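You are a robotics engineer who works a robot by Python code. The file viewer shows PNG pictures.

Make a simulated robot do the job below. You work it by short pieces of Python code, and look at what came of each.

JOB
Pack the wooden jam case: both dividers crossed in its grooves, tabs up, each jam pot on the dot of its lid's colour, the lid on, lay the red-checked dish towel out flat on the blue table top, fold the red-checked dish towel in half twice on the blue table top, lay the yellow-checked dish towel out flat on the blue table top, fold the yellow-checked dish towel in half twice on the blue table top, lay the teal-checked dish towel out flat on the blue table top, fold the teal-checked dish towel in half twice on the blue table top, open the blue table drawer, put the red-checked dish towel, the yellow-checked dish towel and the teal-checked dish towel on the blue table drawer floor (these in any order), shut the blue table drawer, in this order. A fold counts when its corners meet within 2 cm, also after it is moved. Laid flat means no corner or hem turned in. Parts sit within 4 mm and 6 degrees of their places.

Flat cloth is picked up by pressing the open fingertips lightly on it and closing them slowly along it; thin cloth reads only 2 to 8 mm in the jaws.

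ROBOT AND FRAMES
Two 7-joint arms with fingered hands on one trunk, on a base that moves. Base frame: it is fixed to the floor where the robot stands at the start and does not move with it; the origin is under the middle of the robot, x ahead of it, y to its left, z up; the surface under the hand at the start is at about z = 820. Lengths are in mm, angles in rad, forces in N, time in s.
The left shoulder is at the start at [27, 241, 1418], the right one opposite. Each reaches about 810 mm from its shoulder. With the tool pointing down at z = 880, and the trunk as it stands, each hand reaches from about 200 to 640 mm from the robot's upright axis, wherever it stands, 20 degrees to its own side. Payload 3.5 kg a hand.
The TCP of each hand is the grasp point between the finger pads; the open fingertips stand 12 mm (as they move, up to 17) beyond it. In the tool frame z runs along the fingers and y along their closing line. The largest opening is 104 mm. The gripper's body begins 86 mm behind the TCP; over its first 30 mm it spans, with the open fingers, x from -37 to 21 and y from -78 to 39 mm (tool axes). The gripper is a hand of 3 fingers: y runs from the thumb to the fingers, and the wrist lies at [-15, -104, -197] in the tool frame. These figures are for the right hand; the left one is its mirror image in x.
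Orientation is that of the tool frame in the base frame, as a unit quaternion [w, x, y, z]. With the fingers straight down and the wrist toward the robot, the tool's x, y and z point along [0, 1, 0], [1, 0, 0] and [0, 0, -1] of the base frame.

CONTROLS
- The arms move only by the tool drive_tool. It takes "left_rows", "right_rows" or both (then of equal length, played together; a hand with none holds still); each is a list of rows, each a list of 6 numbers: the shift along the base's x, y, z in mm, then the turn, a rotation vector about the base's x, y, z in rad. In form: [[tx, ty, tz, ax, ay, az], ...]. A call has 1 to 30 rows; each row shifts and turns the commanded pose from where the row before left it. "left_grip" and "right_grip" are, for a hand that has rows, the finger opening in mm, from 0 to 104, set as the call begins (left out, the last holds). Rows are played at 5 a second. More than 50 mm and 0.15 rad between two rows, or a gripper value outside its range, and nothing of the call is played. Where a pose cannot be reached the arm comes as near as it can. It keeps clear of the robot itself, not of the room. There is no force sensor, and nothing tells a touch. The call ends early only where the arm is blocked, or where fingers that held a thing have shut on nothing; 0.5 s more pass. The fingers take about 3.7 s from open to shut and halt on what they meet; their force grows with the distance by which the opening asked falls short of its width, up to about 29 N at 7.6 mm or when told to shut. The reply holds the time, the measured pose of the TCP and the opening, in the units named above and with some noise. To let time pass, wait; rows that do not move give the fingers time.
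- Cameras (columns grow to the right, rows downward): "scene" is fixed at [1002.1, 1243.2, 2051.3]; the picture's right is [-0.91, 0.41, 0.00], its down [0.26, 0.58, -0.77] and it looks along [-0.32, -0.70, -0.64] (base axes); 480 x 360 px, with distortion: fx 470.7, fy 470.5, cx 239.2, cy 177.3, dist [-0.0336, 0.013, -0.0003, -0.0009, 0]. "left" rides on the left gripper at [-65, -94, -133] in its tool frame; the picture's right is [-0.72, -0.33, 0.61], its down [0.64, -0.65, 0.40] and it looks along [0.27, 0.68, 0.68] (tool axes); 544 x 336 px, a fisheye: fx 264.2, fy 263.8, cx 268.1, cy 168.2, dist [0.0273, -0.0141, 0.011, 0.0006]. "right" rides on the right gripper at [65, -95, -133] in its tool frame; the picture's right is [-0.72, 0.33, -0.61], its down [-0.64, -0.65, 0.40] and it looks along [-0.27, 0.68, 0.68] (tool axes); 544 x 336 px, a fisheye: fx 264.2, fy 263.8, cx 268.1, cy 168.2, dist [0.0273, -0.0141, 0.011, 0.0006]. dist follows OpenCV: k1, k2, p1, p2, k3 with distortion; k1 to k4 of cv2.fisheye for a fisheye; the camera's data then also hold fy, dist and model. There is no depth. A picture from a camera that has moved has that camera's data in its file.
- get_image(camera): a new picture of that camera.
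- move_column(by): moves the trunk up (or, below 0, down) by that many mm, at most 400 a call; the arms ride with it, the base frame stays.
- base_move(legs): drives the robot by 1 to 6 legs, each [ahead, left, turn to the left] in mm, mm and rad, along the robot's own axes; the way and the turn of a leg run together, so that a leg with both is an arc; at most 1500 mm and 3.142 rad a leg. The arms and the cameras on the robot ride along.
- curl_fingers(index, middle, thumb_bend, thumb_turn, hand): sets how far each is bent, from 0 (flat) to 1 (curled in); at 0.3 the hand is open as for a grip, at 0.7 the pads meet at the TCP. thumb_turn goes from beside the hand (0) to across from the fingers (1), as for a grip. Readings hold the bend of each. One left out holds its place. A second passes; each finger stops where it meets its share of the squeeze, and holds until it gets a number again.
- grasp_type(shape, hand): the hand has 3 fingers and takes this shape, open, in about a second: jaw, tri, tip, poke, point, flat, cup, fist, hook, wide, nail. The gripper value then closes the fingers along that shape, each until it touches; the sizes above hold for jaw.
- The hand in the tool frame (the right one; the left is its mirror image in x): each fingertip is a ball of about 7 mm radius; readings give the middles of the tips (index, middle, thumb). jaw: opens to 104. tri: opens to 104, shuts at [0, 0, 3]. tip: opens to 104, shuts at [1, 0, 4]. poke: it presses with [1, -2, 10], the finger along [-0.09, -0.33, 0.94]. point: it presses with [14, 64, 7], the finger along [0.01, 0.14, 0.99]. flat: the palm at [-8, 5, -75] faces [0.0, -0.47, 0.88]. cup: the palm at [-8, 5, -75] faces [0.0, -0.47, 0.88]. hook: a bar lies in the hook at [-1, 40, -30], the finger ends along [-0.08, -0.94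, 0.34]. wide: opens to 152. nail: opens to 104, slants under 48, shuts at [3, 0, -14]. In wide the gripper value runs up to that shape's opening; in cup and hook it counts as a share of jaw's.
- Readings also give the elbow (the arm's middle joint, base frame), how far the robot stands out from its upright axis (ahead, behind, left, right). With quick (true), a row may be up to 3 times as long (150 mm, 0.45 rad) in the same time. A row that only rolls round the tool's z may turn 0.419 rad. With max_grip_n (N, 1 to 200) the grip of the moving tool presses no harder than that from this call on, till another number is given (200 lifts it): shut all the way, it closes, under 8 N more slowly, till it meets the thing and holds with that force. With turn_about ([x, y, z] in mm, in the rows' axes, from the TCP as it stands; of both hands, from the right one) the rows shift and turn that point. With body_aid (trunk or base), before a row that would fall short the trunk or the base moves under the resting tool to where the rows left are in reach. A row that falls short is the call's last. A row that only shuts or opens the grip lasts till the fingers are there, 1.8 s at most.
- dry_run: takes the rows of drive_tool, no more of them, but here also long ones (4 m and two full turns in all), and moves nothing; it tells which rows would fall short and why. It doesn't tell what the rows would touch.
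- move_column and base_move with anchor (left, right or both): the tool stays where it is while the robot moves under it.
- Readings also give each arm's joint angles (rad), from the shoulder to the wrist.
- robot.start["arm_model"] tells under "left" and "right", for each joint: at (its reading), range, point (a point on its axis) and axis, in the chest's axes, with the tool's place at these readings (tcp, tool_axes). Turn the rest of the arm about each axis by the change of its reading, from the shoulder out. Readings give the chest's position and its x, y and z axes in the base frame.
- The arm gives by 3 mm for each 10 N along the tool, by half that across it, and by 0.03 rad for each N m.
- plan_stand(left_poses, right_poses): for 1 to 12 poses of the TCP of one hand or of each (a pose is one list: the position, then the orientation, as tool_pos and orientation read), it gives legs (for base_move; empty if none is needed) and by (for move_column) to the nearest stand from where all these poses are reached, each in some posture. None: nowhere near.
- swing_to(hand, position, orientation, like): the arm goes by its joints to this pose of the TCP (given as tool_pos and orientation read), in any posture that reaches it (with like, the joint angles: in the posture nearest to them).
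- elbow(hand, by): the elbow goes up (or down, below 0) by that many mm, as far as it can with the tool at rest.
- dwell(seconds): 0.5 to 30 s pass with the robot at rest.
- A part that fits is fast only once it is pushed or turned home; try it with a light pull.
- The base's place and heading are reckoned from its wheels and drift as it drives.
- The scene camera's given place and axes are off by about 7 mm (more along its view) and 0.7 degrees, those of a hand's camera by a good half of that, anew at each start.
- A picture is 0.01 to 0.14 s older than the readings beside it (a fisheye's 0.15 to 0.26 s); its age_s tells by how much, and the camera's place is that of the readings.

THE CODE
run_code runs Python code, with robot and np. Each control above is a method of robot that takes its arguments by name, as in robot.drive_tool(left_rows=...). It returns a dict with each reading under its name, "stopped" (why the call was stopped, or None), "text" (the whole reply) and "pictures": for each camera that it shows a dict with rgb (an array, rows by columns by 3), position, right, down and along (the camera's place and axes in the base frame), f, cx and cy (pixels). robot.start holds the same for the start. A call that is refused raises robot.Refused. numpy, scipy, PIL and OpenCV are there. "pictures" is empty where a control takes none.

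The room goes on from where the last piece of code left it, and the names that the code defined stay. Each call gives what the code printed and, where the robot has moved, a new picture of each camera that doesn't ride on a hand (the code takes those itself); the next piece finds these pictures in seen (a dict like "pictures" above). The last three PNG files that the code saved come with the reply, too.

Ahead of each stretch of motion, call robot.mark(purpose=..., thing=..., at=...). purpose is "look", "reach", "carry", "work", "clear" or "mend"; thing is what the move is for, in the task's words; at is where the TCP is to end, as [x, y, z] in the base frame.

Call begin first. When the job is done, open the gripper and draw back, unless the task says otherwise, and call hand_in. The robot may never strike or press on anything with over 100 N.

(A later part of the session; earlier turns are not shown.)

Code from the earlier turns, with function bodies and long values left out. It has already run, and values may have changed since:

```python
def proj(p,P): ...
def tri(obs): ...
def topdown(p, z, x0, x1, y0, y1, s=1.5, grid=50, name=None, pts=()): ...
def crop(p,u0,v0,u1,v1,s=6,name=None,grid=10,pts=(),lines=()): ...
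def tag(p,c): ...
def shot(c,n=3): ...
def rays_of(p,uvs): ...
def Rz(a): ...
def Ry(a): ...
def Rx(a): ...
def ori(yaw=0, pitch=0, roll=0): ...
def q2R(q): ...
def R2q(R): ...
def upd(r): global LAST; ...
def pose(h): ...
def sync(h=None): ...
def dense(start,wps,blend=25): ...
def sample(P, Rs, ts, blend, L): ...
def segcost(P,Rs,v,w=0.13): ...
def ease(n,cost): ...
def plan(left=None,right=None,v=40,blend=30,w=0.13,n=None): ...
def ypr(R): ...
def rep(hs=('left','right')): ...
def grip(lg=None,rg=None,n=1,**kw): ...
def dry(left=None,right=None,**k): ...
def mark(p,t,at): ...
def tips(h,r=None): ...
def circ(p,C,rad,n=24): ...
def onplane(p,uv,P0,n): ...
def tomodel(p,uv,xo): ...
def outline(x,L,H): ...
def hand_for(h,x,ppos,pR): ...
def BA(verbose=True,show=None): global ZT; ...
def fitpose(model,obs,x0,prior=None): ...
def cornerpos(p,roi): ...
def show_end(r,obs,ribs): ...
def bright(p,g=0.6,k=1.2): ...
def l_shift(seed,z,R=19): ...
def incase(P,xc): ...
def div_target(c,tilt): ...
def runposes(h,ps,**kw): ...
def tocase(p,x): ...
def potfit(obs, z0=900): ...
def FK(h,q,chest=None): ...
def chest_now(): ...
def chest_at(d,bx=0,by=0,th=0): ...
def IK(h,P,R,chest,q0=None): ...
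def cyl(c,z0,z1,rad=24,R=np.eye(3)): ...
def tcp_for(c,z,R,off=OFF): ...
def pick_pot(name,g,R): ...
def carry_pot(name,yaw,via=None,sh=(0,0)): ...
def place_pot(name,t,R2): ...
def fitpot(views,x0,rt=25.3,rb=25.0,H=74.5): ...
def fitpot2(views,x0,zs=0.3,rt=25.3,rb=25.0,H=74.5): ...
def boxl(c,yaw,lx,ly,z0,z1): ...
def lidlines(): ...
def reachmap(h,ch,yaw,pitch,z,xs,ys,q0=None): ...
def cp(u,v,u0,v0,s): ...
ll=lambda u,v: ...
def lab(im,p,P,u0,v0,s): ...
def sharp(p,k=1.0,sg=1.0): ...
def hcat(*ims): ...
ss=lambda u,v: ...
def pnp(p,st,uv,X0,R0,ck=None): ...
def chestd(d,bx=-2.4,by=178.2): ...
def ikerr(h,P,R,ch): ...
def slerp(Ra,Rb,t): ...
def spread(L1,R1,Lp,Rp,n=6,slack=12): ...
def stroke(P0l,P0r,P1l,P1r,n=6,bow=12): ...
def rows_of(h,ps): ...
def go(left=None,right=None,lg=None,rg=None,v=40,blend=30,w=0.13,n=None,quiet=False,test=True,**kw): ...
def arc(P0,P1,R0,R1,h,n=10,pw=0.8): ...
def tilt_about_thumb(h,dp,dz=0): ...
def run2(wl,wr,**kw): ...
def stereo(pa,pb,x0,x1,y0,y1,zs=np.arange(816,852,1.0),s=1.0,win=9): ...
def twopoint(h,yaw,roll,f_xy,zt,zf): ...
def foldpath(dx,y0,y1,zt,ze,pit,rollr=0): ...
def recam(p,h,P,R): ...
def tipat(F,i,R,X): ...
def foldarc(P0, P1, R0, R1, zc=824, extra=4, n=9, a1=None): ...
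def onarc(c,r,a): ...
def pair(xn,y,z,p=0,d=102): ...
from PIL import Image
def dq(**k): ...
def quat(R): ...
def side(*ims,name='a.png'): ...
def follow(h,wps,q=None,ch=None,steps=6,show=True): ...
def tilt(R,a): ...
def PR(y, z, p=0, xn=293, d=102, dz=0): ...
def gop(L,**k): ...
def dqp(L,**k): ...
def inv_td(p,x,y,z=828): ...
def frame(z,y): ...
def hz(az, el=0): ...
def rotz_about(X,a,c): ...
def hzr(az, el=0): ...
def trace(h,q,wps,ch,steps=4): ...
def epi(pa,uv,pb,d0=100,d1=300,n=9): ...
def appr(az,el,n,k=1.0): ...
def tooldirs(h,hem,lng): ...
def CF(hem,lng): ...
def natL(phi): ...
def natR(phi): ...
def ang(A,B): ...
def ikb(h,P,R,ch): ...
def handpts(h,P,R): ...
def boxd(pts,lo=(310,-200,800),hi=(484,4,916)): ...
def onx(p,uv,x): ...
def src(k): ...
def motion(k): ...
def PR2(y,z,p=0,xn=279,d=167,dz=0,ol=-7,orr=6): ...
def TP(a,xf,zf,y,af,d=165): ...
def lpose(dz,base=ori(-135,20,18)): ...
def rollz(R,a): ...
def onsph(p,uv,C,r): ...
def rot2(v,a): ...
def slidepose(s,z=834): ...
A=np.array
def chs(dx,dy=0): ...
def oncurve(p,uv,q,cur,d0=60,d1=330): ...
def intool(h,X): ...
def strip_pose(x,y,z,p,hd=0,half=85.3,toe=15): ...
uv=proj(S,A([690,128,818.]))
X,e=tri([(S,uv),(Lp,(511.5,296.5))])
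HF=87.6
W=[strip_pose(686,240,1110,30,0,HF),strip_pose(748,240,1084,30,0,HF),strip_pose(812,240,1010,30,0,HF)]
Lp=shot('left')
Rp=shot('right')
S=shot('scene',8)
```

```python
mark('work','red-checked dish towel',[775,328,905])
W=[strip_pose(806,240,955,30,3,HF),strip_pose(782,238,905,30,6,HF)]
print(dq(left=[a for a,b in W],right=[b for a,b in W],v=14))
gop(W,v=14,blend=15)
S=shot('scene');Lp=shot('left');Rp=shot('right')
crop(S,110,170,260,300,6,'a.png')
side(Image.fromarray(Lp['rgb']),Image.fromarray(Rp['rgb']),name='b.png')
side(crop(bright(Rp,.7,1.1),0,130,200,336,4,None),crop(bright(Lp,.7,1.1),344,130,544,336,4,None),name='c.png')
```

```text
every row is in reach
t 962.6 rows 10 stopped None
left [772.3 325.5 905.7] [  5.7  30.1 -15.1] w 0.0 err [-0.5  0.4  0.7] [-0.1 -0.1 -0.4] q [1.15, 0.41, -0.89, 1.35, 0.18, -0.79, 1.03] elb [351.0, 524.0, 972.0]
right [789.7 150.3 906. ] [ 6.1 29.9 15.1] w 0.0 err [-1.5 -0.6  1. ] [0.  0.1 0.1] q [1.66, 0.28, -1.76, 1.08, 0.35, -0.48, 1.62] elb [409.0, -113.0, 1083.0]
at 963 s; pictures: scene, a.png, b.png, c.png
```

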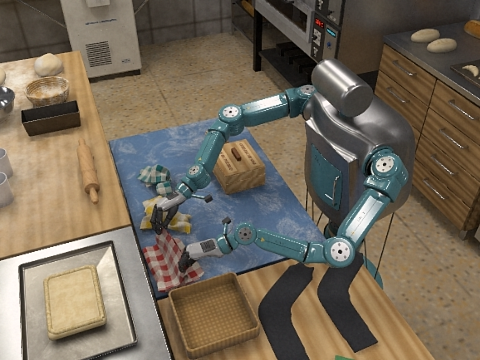

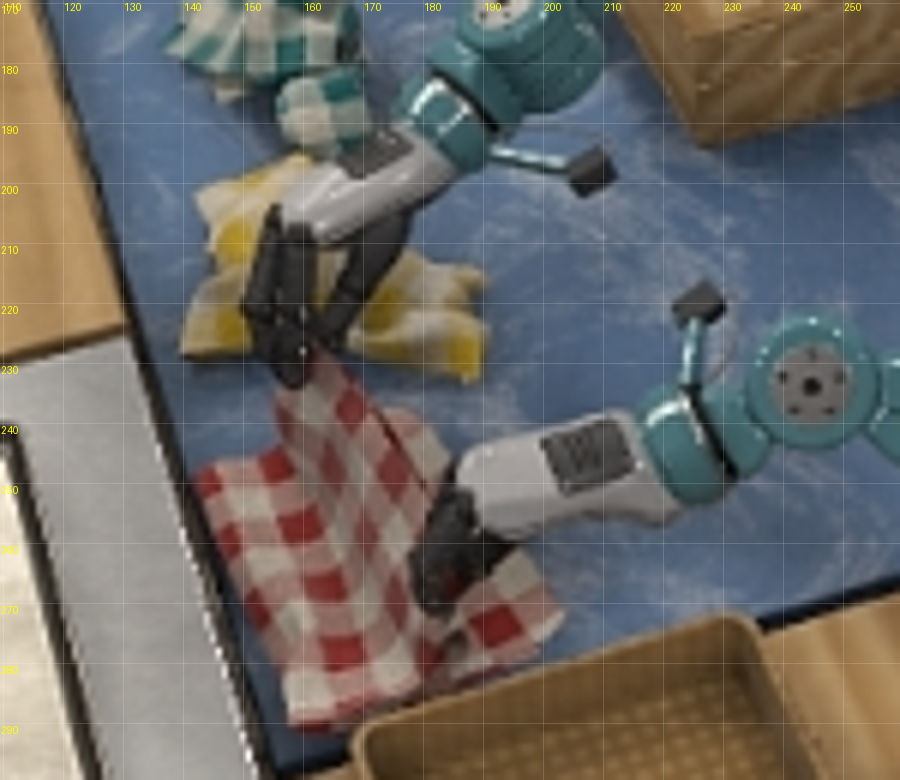

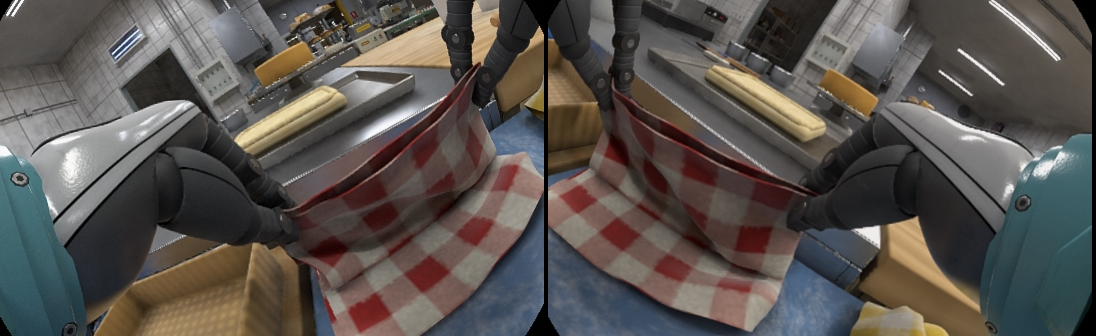

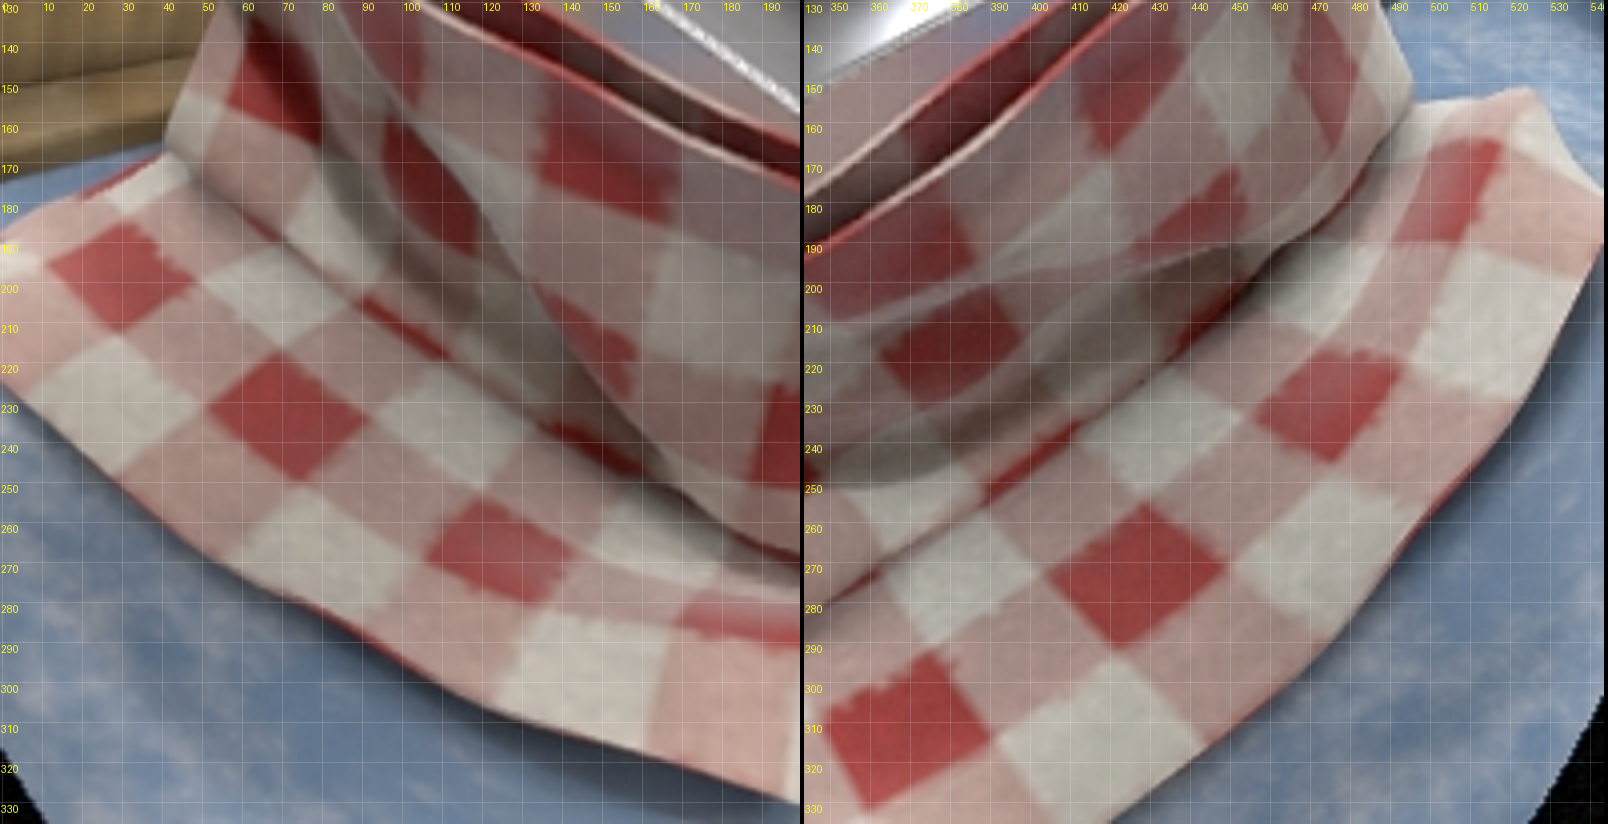

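```python
Lq=bright(Lp,.7,1.1);Rq=bright(Rp,.7,1.1)
a=topdown(Lq,824,680,800,100,360,3); b=topdown(Rq,824,680,800,100,360,3); c=topdown(S,824,680,900,100,360,3)
im=Image.new('RGB',(1570,730)); im.paste(a,(0,0)); im.paste(b,(0,365)); im.paste(c,(790,0)); im.save('a.png')
side(crop(Lq,310,240,470,336,5,None),crop(Rq,110,240,270,336,5,None),name='b.png')
```

```text
at 963 s; pictures: a.png, b.png
```

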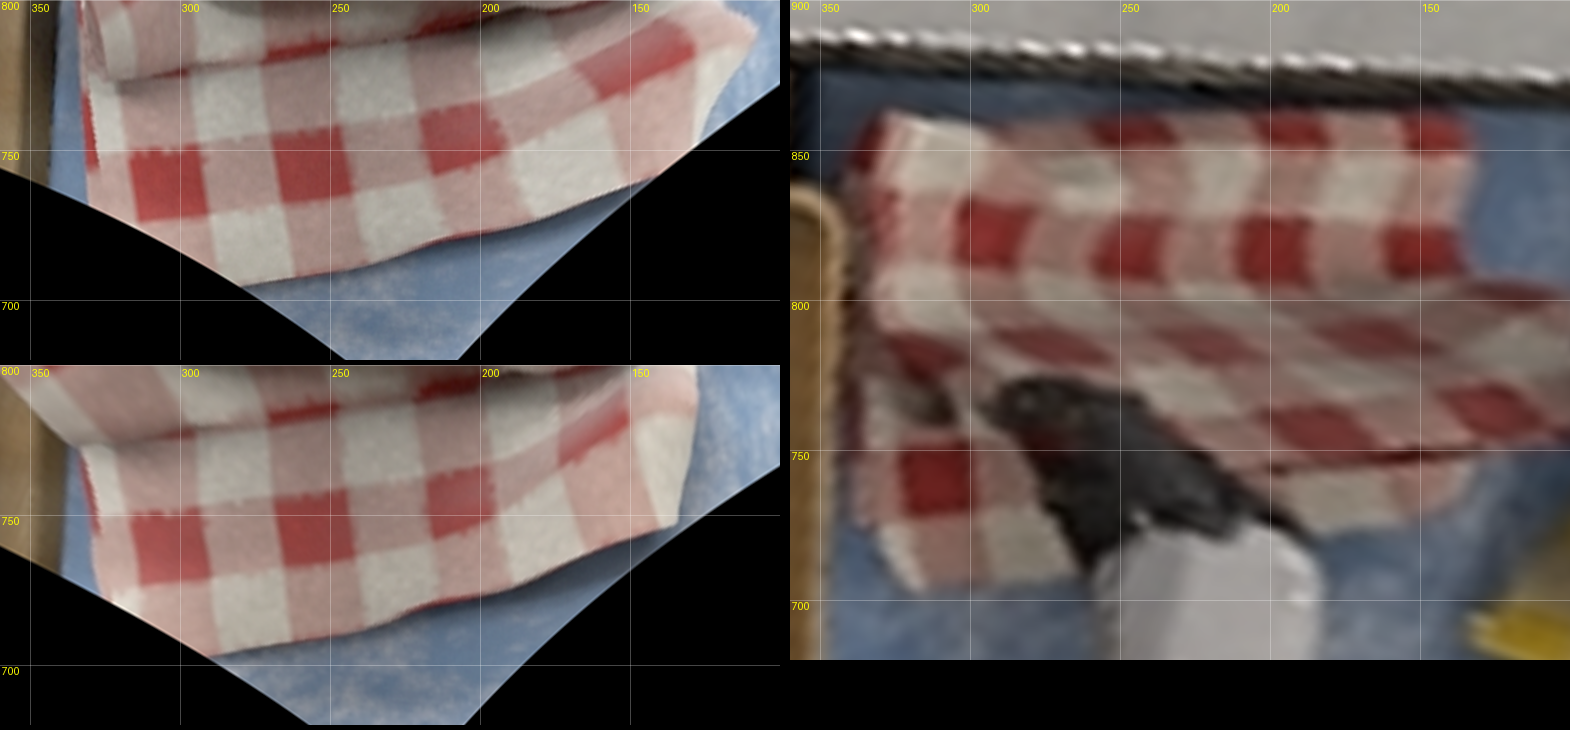

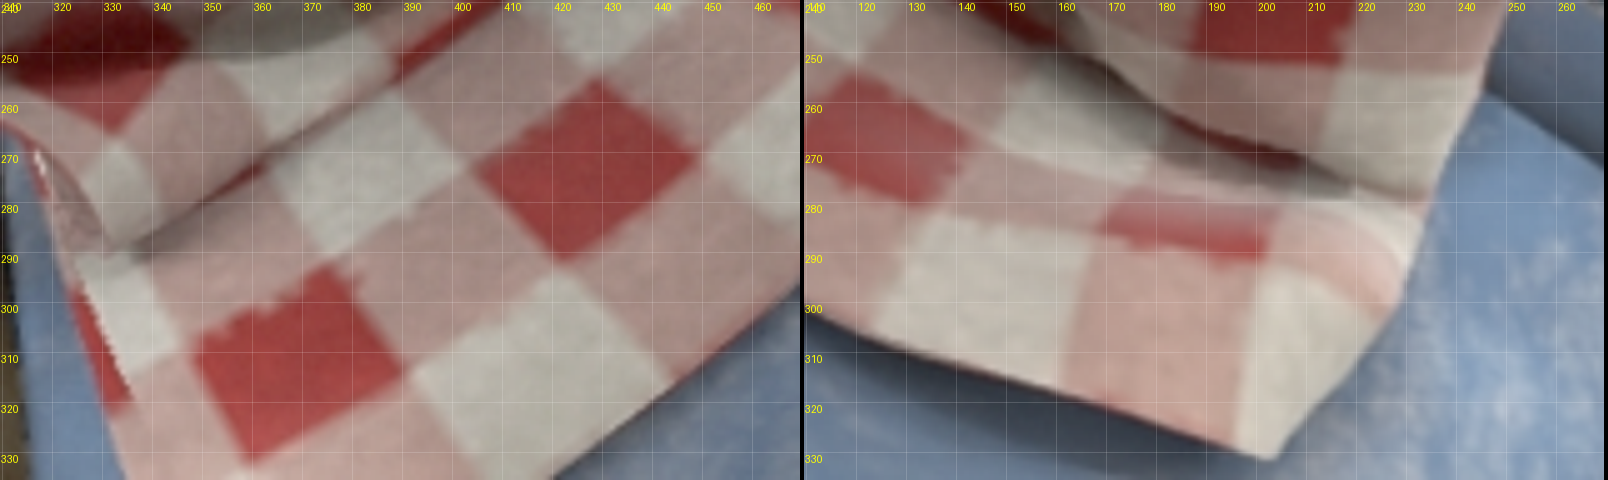

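```python
mark('mend','red-checked dish towel',[250,333,1135])
W=[strip_pose(790,240,975,30,3,HF),strip_pose(745,242,1090,30,0,HF),strip_pose(660,244,1140,30,-1,HF),strip_pose(555,246,1140,30,-3,HF)]
print(dq(left=[a for a,b in W],right=[b for a,b in W],v=26))
gop(W,v=26,blend=30)
r=upd(robot.base_move(legs=[[-325,0,0]])); print(r['stopped'],r['robot x, y, heading']); sync(); rep()
S=shot('scene');Lp=shot('left');Rp=shot('right')
crop(S,250,100,400,260,6,'a.png')
side(Image.fromarray(Lp['rgb']),Image.fromarray(Rp['rgb']),name='b.png')
```

```text
every row is in reach
t 966.6 rows 17 stopped None
left [ 558.7  334.  1139.6] [ -3.1  29.8 -14.8] w 0.0 err [-0.9  0.5 -0.4] [ 0.2  0.2 -0. ] q [1.47, 0.78, -0.69, 2.27, 0.81, -1.52, 1.08] elb [330.0, 623.0, 1077.0]
right [ 548.7  158.4 1141. ] [-2.6 30.  15.1] w 0.0 err [-1.7 -0.1  1. ] [ 0.1 -0.   0.4] q [2.29, 0.51, -1.62, 2.17, 0.86, -1.44, 1.85] elb [356.0, -179.0, 1260.0]
None [-316.1, 177.6, 0.002]
left [ 225.4  324.5 1140. ] [ -3.7  30.1 -15. ] w 0.0 err [0. 0. 0.] [0. 0. 0.] q [1.46, 0.78, -0.69, 2.27, 0.8, -1.52, 1.09] elb [0.0, 617.0, 1076.0]
right [ 213.3  149.2 1141.2] [-3.6 30.1 14.9] w 0.0 err [0. 0. 0.] [0. 0. 0.] q [2.29, 0.5, -1.62, 2.17, 0.86, -1.45, 1.86] elb [17.0, -184.0, 1260.0]
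at 971 s; pictures: scene, a.png, b.png
```

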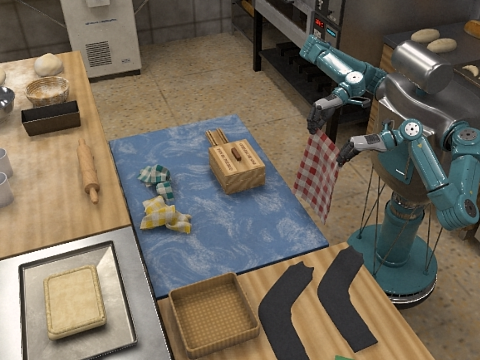

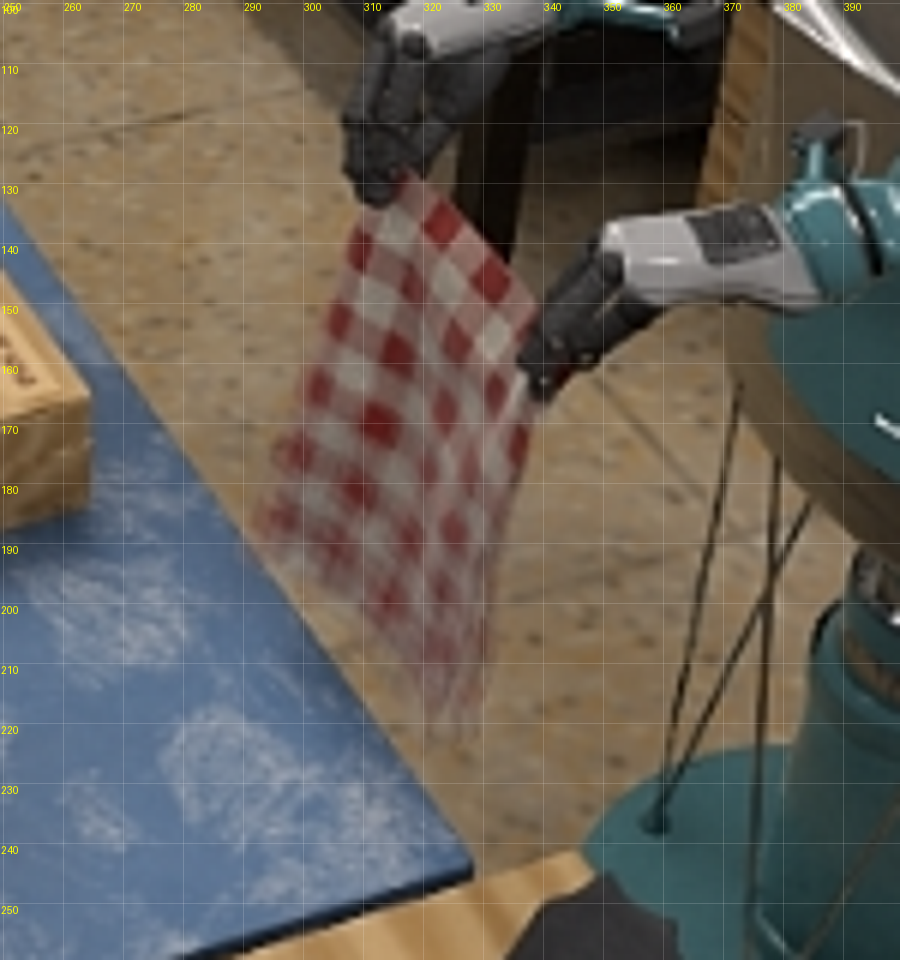

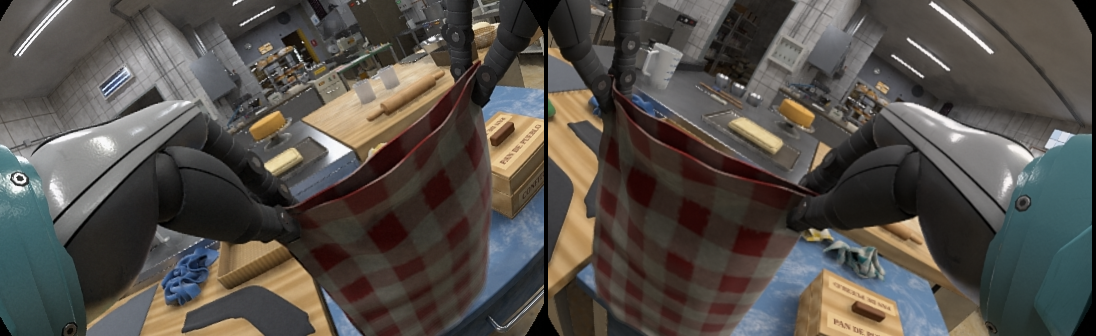

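```python
mark('mend','red-checked dish towel',[540,328,940])
W=[strip_pose(190,243,1120,30,-3,HF),strip_pose(186,247,1042,30,-3,HF),strip_pose(300,245,1022,30,-3,HF),strip_pose(400,243,965,30,-2,HF),strip_pose(500,241,935,30,-1,HF)]
print(dq(left=[a for a,b in W],right=[b for a,b in W],v=18))
follow('left',[a for a,b in W]);follow('right',[b for a,b in W])
```

```text
every row is in reach
   [ 194.58  330.48 1120.  ] [ 1.4   0.85 -0.67  2.41  0.79 -1.55  1.17] 0.0 [ -17.  632. 1068.]
   [ 190.58  334.48 1042.  ] [ 0.75  0.08 -0.06  2.48  0.3  -1.83  0.32] 5.6 [-41. 440. 883.]
   [ 304.58  332.48 1022.  ] [ 0.82  0.07 -0.08  2.06  0.27 -1.47  0.22] 0.0 [-24. 436. 896.]
   [403.06 330.55 965.  ] [ 0.91  0.05 -0.1   1.59  0.27 -1.1   0.13] 0.0 [ -6. 429. 913.]
   [501.53 328.59 935.  ] [ 1.2   0.01 -0.11  0.89  0.33 -0.71  0.01] 0.0 [ 46. 417. 985.]
   [ 185.42  155.52 1120.  ] [ 2.28  0.48 -1.63  2.28  0.83 -1.52  1.96] 0.0 [  21. -178. 1259.]
   [ 181.42  159.52 1042.  ] [ 2.14  0.43 -1.78  2.35  0.6  -1.58  2.11] 0.0 [  45. -163. 1220.]
   [ 295.42  157.52 1022.  ] [ 2.05  0.43 -1.86  1.96  0.49 -1.23  1.95] 0.0 [  52. -165. 1195.]
   [396.94 155.45 965.  ] [ 1.89  0.32 -1.91  1.48  0.4  -0.88  1.89] 0.0 [  69. -133. 1150.]
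   [498.47 153.41 935.  ] [ 1.76  0.03 -1.97  0.69  0.65 -0.41  1.61] 0.0 [  78.  -45. 1108.]
at 971 s; pictures: scene
```

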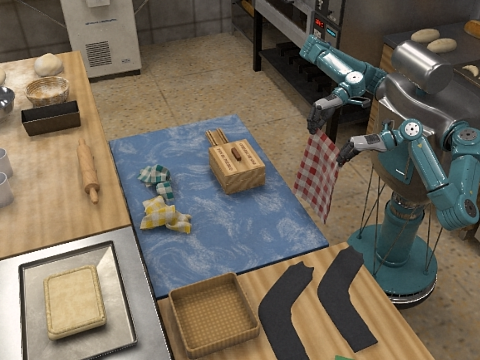

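```python
W=[strip_pose(197,243,1120,22,-3,HF),strip_pose(196,247,1044,16,-3,HF),strip_pose(300,245,1022,25,-3,HF),strip_pose(400,243,965,30,-2,HF),strip_pose(492,241,935,33,-1,HF)]
print(dq(left=[a for a,b in W],right=[b for a,b in W],v=18))
gop(W,v=16,blend=12)
S=shot('scene',6);Lp=shot('left');Rp=shot('right')
side(topdown(S,821,220,520,100,400,3),crop(sharp(S),255,190,330,260,10,None),name='a.png')
side(Image.fromarray(Lp['rgb']),Image.fromarray(Rp['rgb']),name='b.png')
```

```text
every row is in reach
t 978.2 rows 29 stopped None
left [492.8 328.3 935.9] [ -1.   33.1 -14.8] w 0.0 err [-0.7 -0.3  0.9] [ 0.2 -0.1  0.1] q [1.32, 0.36, -0.92, 1.0, 0.5, -0.51, 0.71] elb [45.0, 500.0, 1014.0]
right [489.5 153.1 935.7] [-1.  32.6 15.1] w 0.0 err [-1.  -0.3  0.7] [0.1 0.4 0. ] q [1.72, 0.09, -1.87, 0.83, 0.4, -0.5, 1.73] elb [77.0, -65.0, 1102.0]
at 978 s; pictures: scene, a.png, b.png
```

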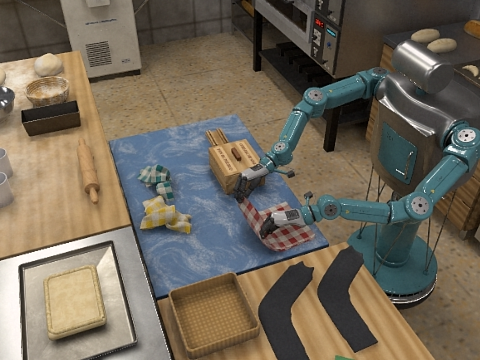

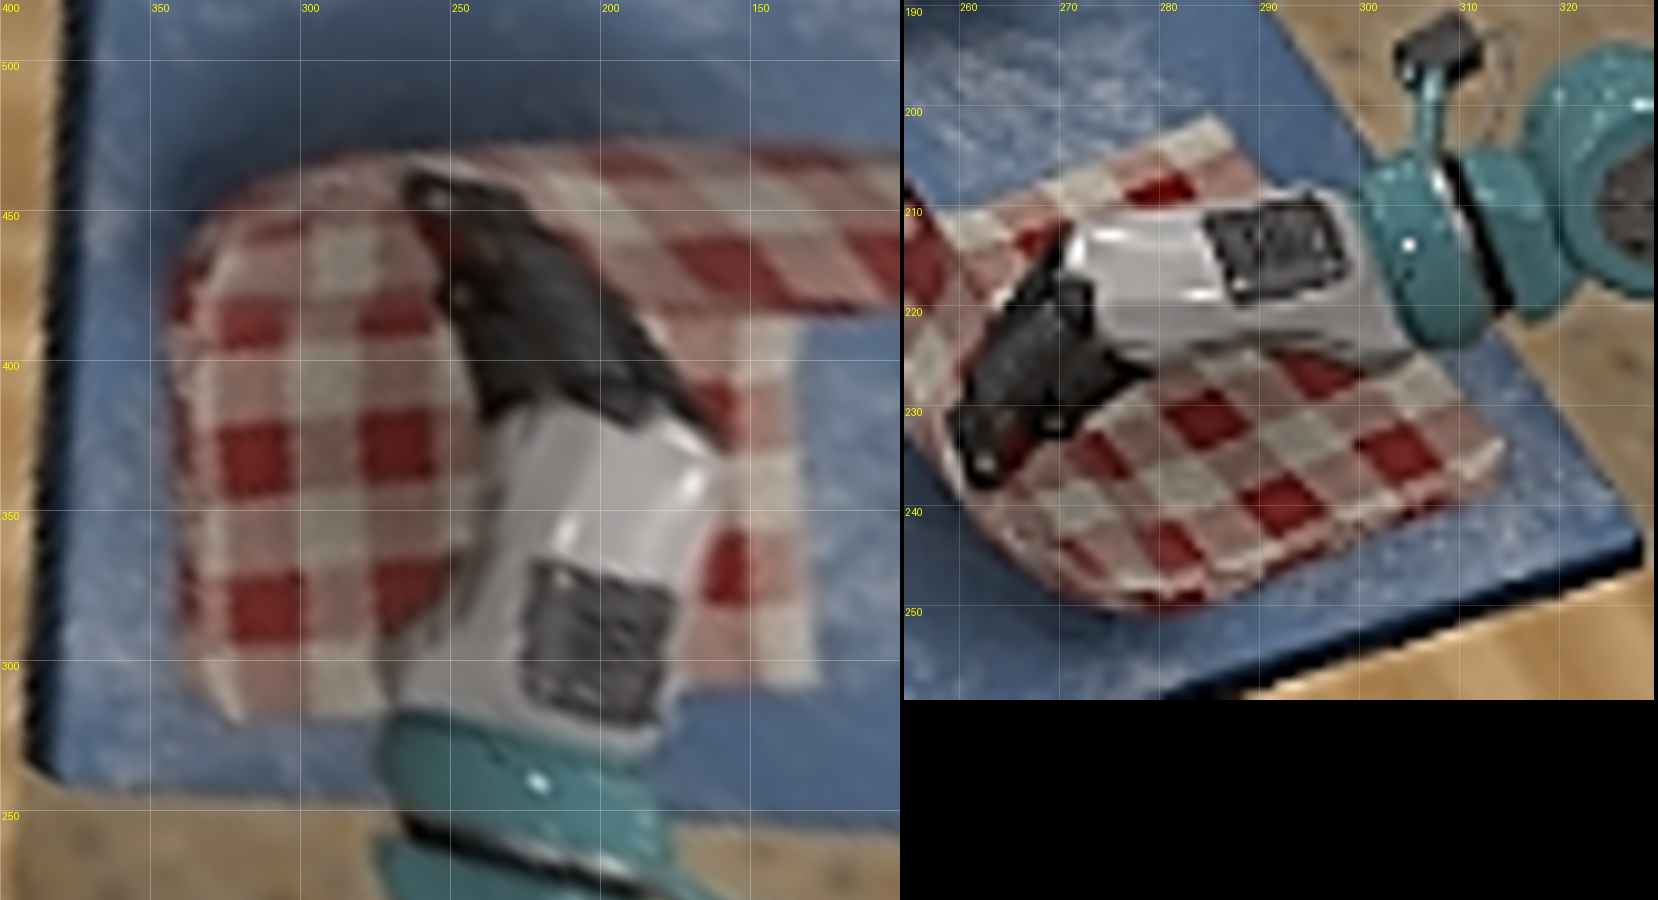

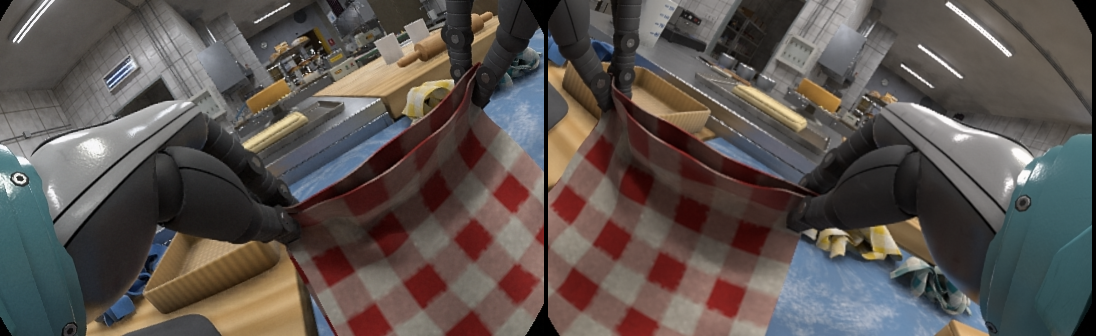

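```python
mark('carry','red-checked dish towel',[830,335,936])
r=upd(robot.base_move(legs=[[326,6,0]])); print(r['stopped'],r['robot x, y, heading']); sync(); rep()
S=shot('scene',6);Lp=shot('left');Rp=shot('right')
side(topdown(S,821,580,900,80,400,2.5,pts=[]),crop(sharp(S),135,210,235,300,8,None,pts=list(tips('left'))+list(tips('right'))),name='a.png')
```

```text
None [22.2, 183.5, -0.002]
left [832.1 331.2 934.6] [ -1.2  33.  -14.8] w 0.0 err [0. 0. 0.] [0. 0. 0.] q [1.32, 0.36, -0.92, 1.0, 0.5, -0.51, 0.71] elb [384.0, 505.0, 1014.0]
right [828.9 155.8 934.3] [-1.4 32.7 15.1] w 0.0 err [0. 0. 0.] [0. 0. 0.] q [1.72, 0.09, -1.87, 0.82, 0.4, -0.5, 1.73] elb [414.0, -59.9, 1101.0]
at 981 s; pictures: scene, a.png
```

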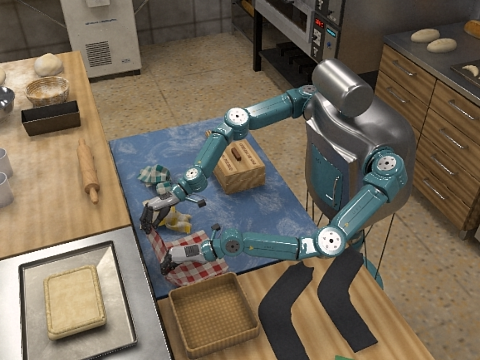

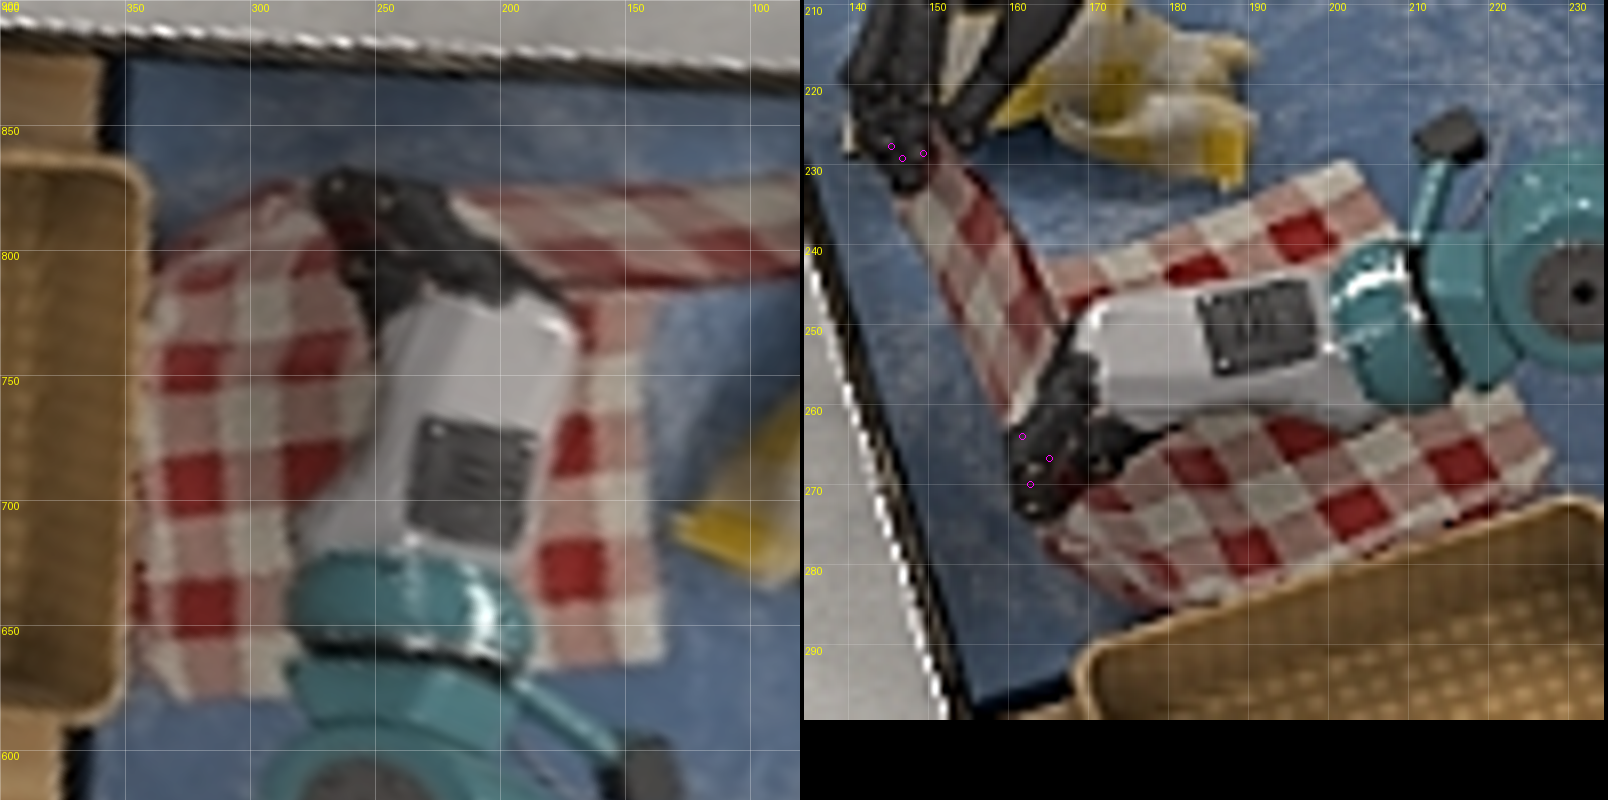

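```python
mark('work','red-checked dish towel',[840,327,1015])
W=[strip_pose(835,240,1015,33,-4,HF)]
gop(W,v=14)
S=shot('scene',6);Lp=shot('left');Rp=shot('right')
side(topdown(S,821,580,900,80,400,2.5,pts=[]),crop(sharp(S),135,210,235,300,8,None),name='a.png')
```

```text
t 982.8 rows 8 stopped None
left [ 840.   327.8 1016.6] [ -3.9  33.  -15. ] w 0.0 err [-1.1  0.4  1.6] [0.  0.  0.1] q [1.49, 0.35, -0.94, 0.96, 0.75, -0.6, 0.52] elb [399.0, 504.0, 1060.0]
right [ 827.5  152.7 1016.5] [-4.1 33.  14.9] w 0.0 err [-1.4  0.1  1.5] [-0.   0.  -0.1] q [1.89, 0.12, -1.87, 0.91, 0.62, -0.61, 1.59] elb [413.0, -68.0, 1150.0]
at 983 s; pictures: scene, a.png
```

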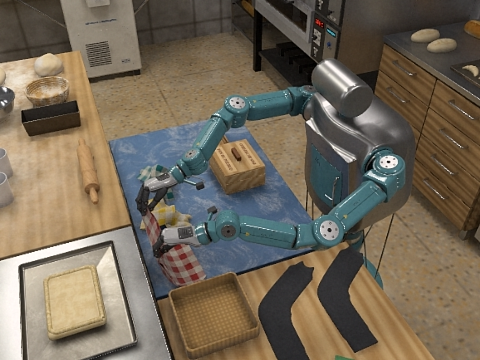

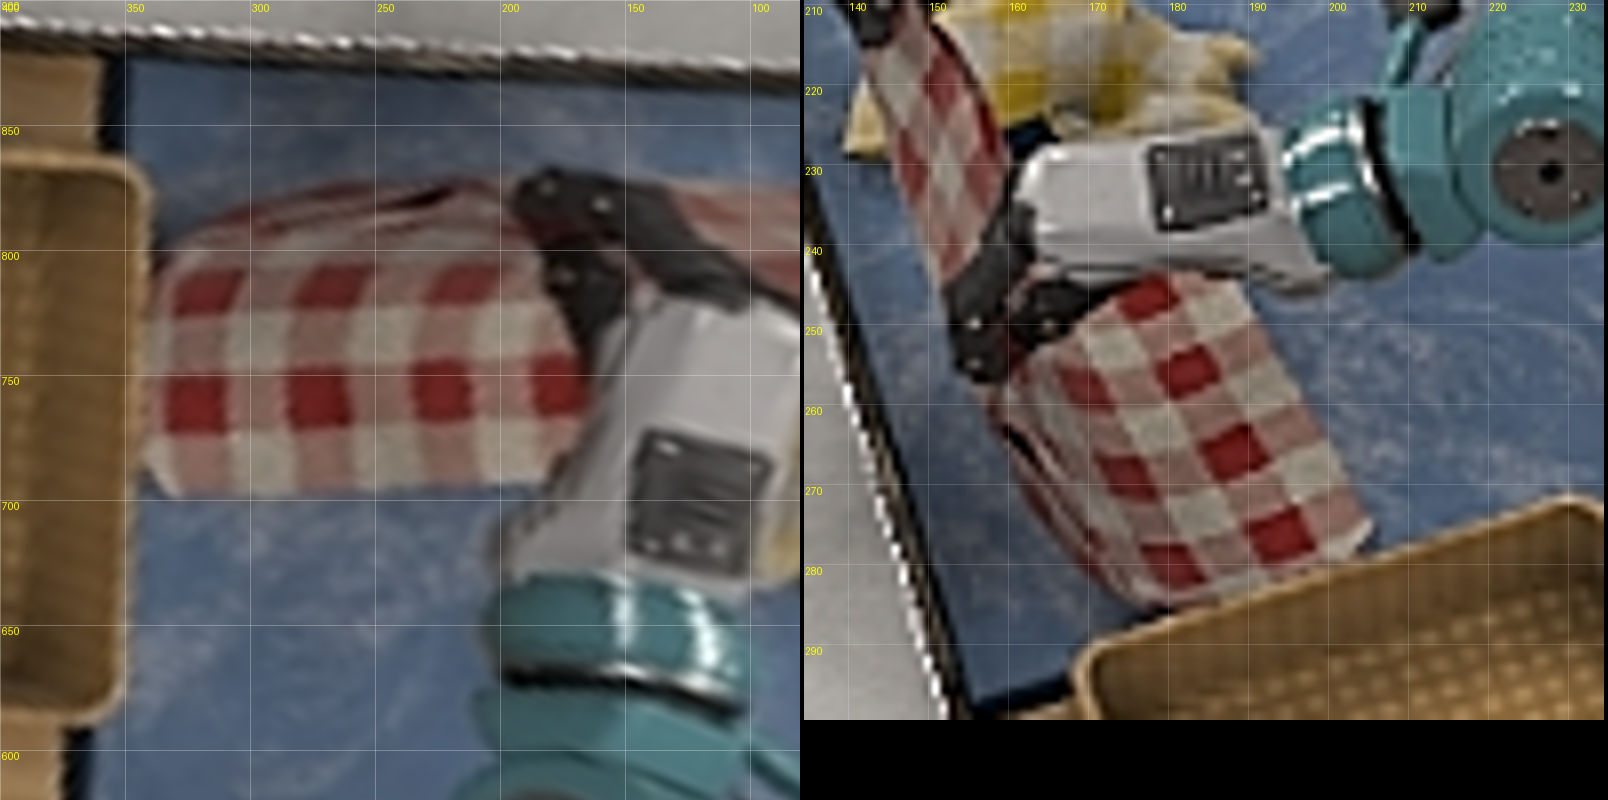

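```python
mark('work','red-checked dish towel',[738,330,862])
W=[strip_pose(820,242,955,31,0,HF),strip_pose(780,242,922,28,2,HF),strip_pose(750,242,885,26,2.5,HF),strip_pose(738,242,862,25,2.5,HF)]
print(dq(left=[a for a,b in W],right=[b for a,b in W],v=14))
gop(W,v=14,blend=12)
S=shot('scene',6);Lp=shot('left');Rp=shot('right')
Lq=bright(Lp,.7,1.1);Rq=bright(Rp,.7,1.1)
a=topdown(Lq,823,670,790,100,380,3); b=topdown(Rq,823,670,790,100,380,3); c=topdown(S,824,670,900,110,370,2.7)
im=Image.new('RGB',(1560,730)); im.paste(a,(0,0)); im.paste(b,(0,365)); im.paste(c,(850,0)); im.save('a.png')
side(Image.fromarray(Lq['rgb']),Image.fromarray(Rq['rgb']),name='b.png')
```

```text
every row is in reach
t 986.7 rows 16 stopped None
left [732.8 330.  863.6] [  2.5  24.9 -15. ] w 0.0 err [-1.4  0.5  1.6] [-0.   0.1 -0. ] q [1.04, 0.52, -0.88, 1.5, 0.27, -0.82, 1.0] elb [332.0, 551.0, 956.0]
right [740.9 154.5 863.8] [ 2.3 25.4 15. ] w 0.0 err [-0.9  0.   1.8] [ 0.  -0.4 -0.2] q [1.66, 0.3, -1.86, 1.29, 0.29, -0.68, 1.83] elb [404.0, -123.0, 1082.0]
at 987 s; pictures: scene, a.png, b.png
```

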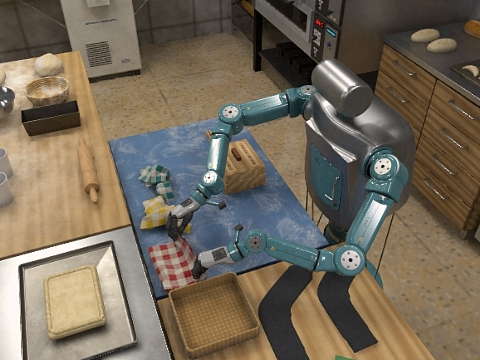

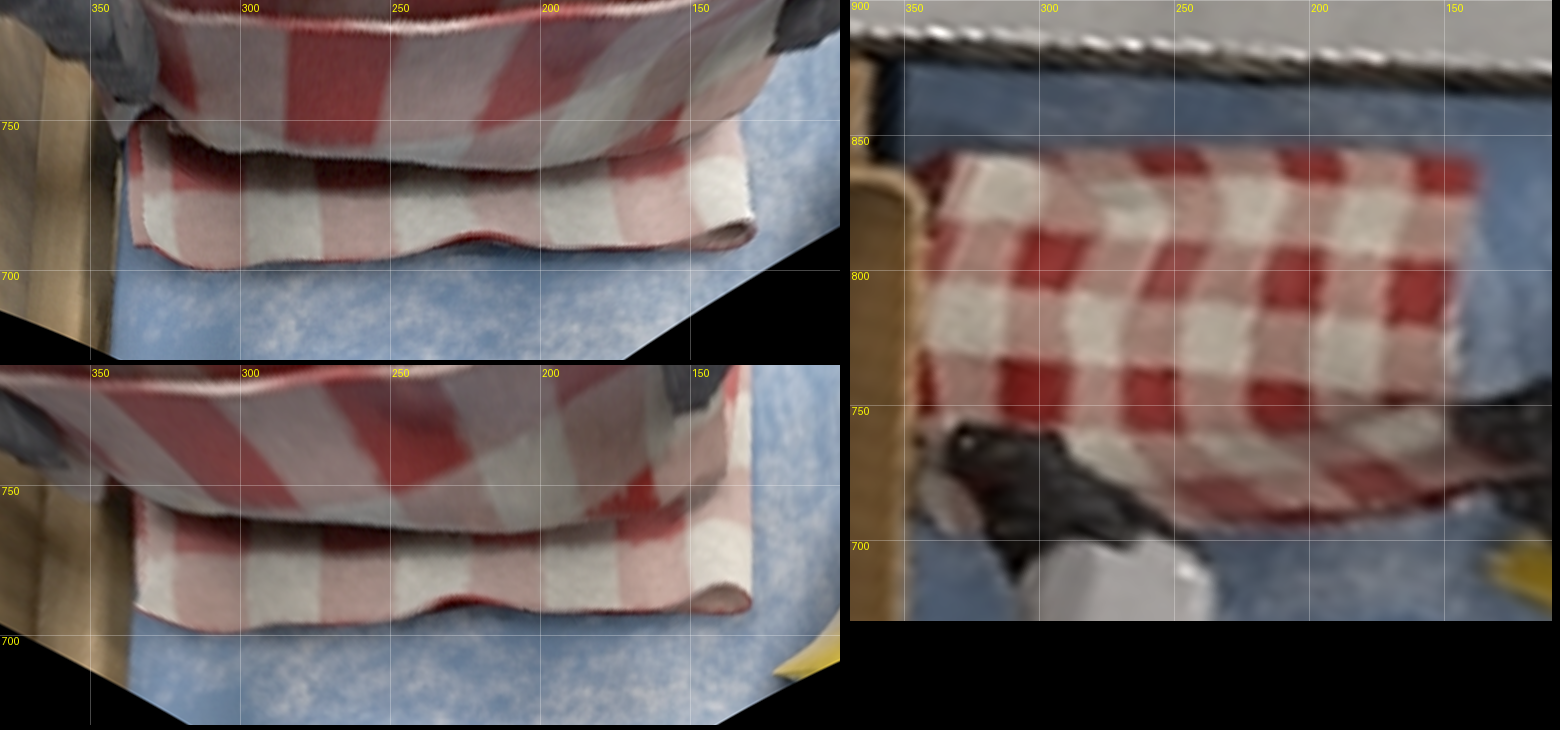

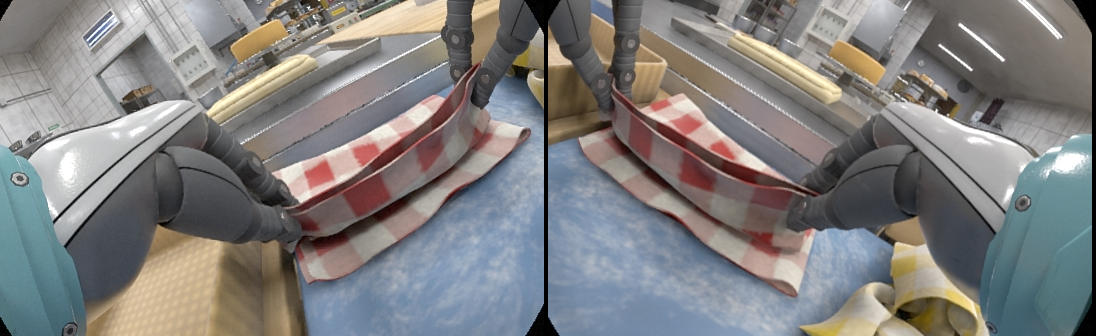

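```python
side(crop(Lq,285,50,505,250,4,None),crop(Rq,40,70,280,240,3,None),name='a.png')
crop(Rq,40,70,280,240,6,'b.png')
```

```text
at 987 s; pictures: a.png, b.png
```

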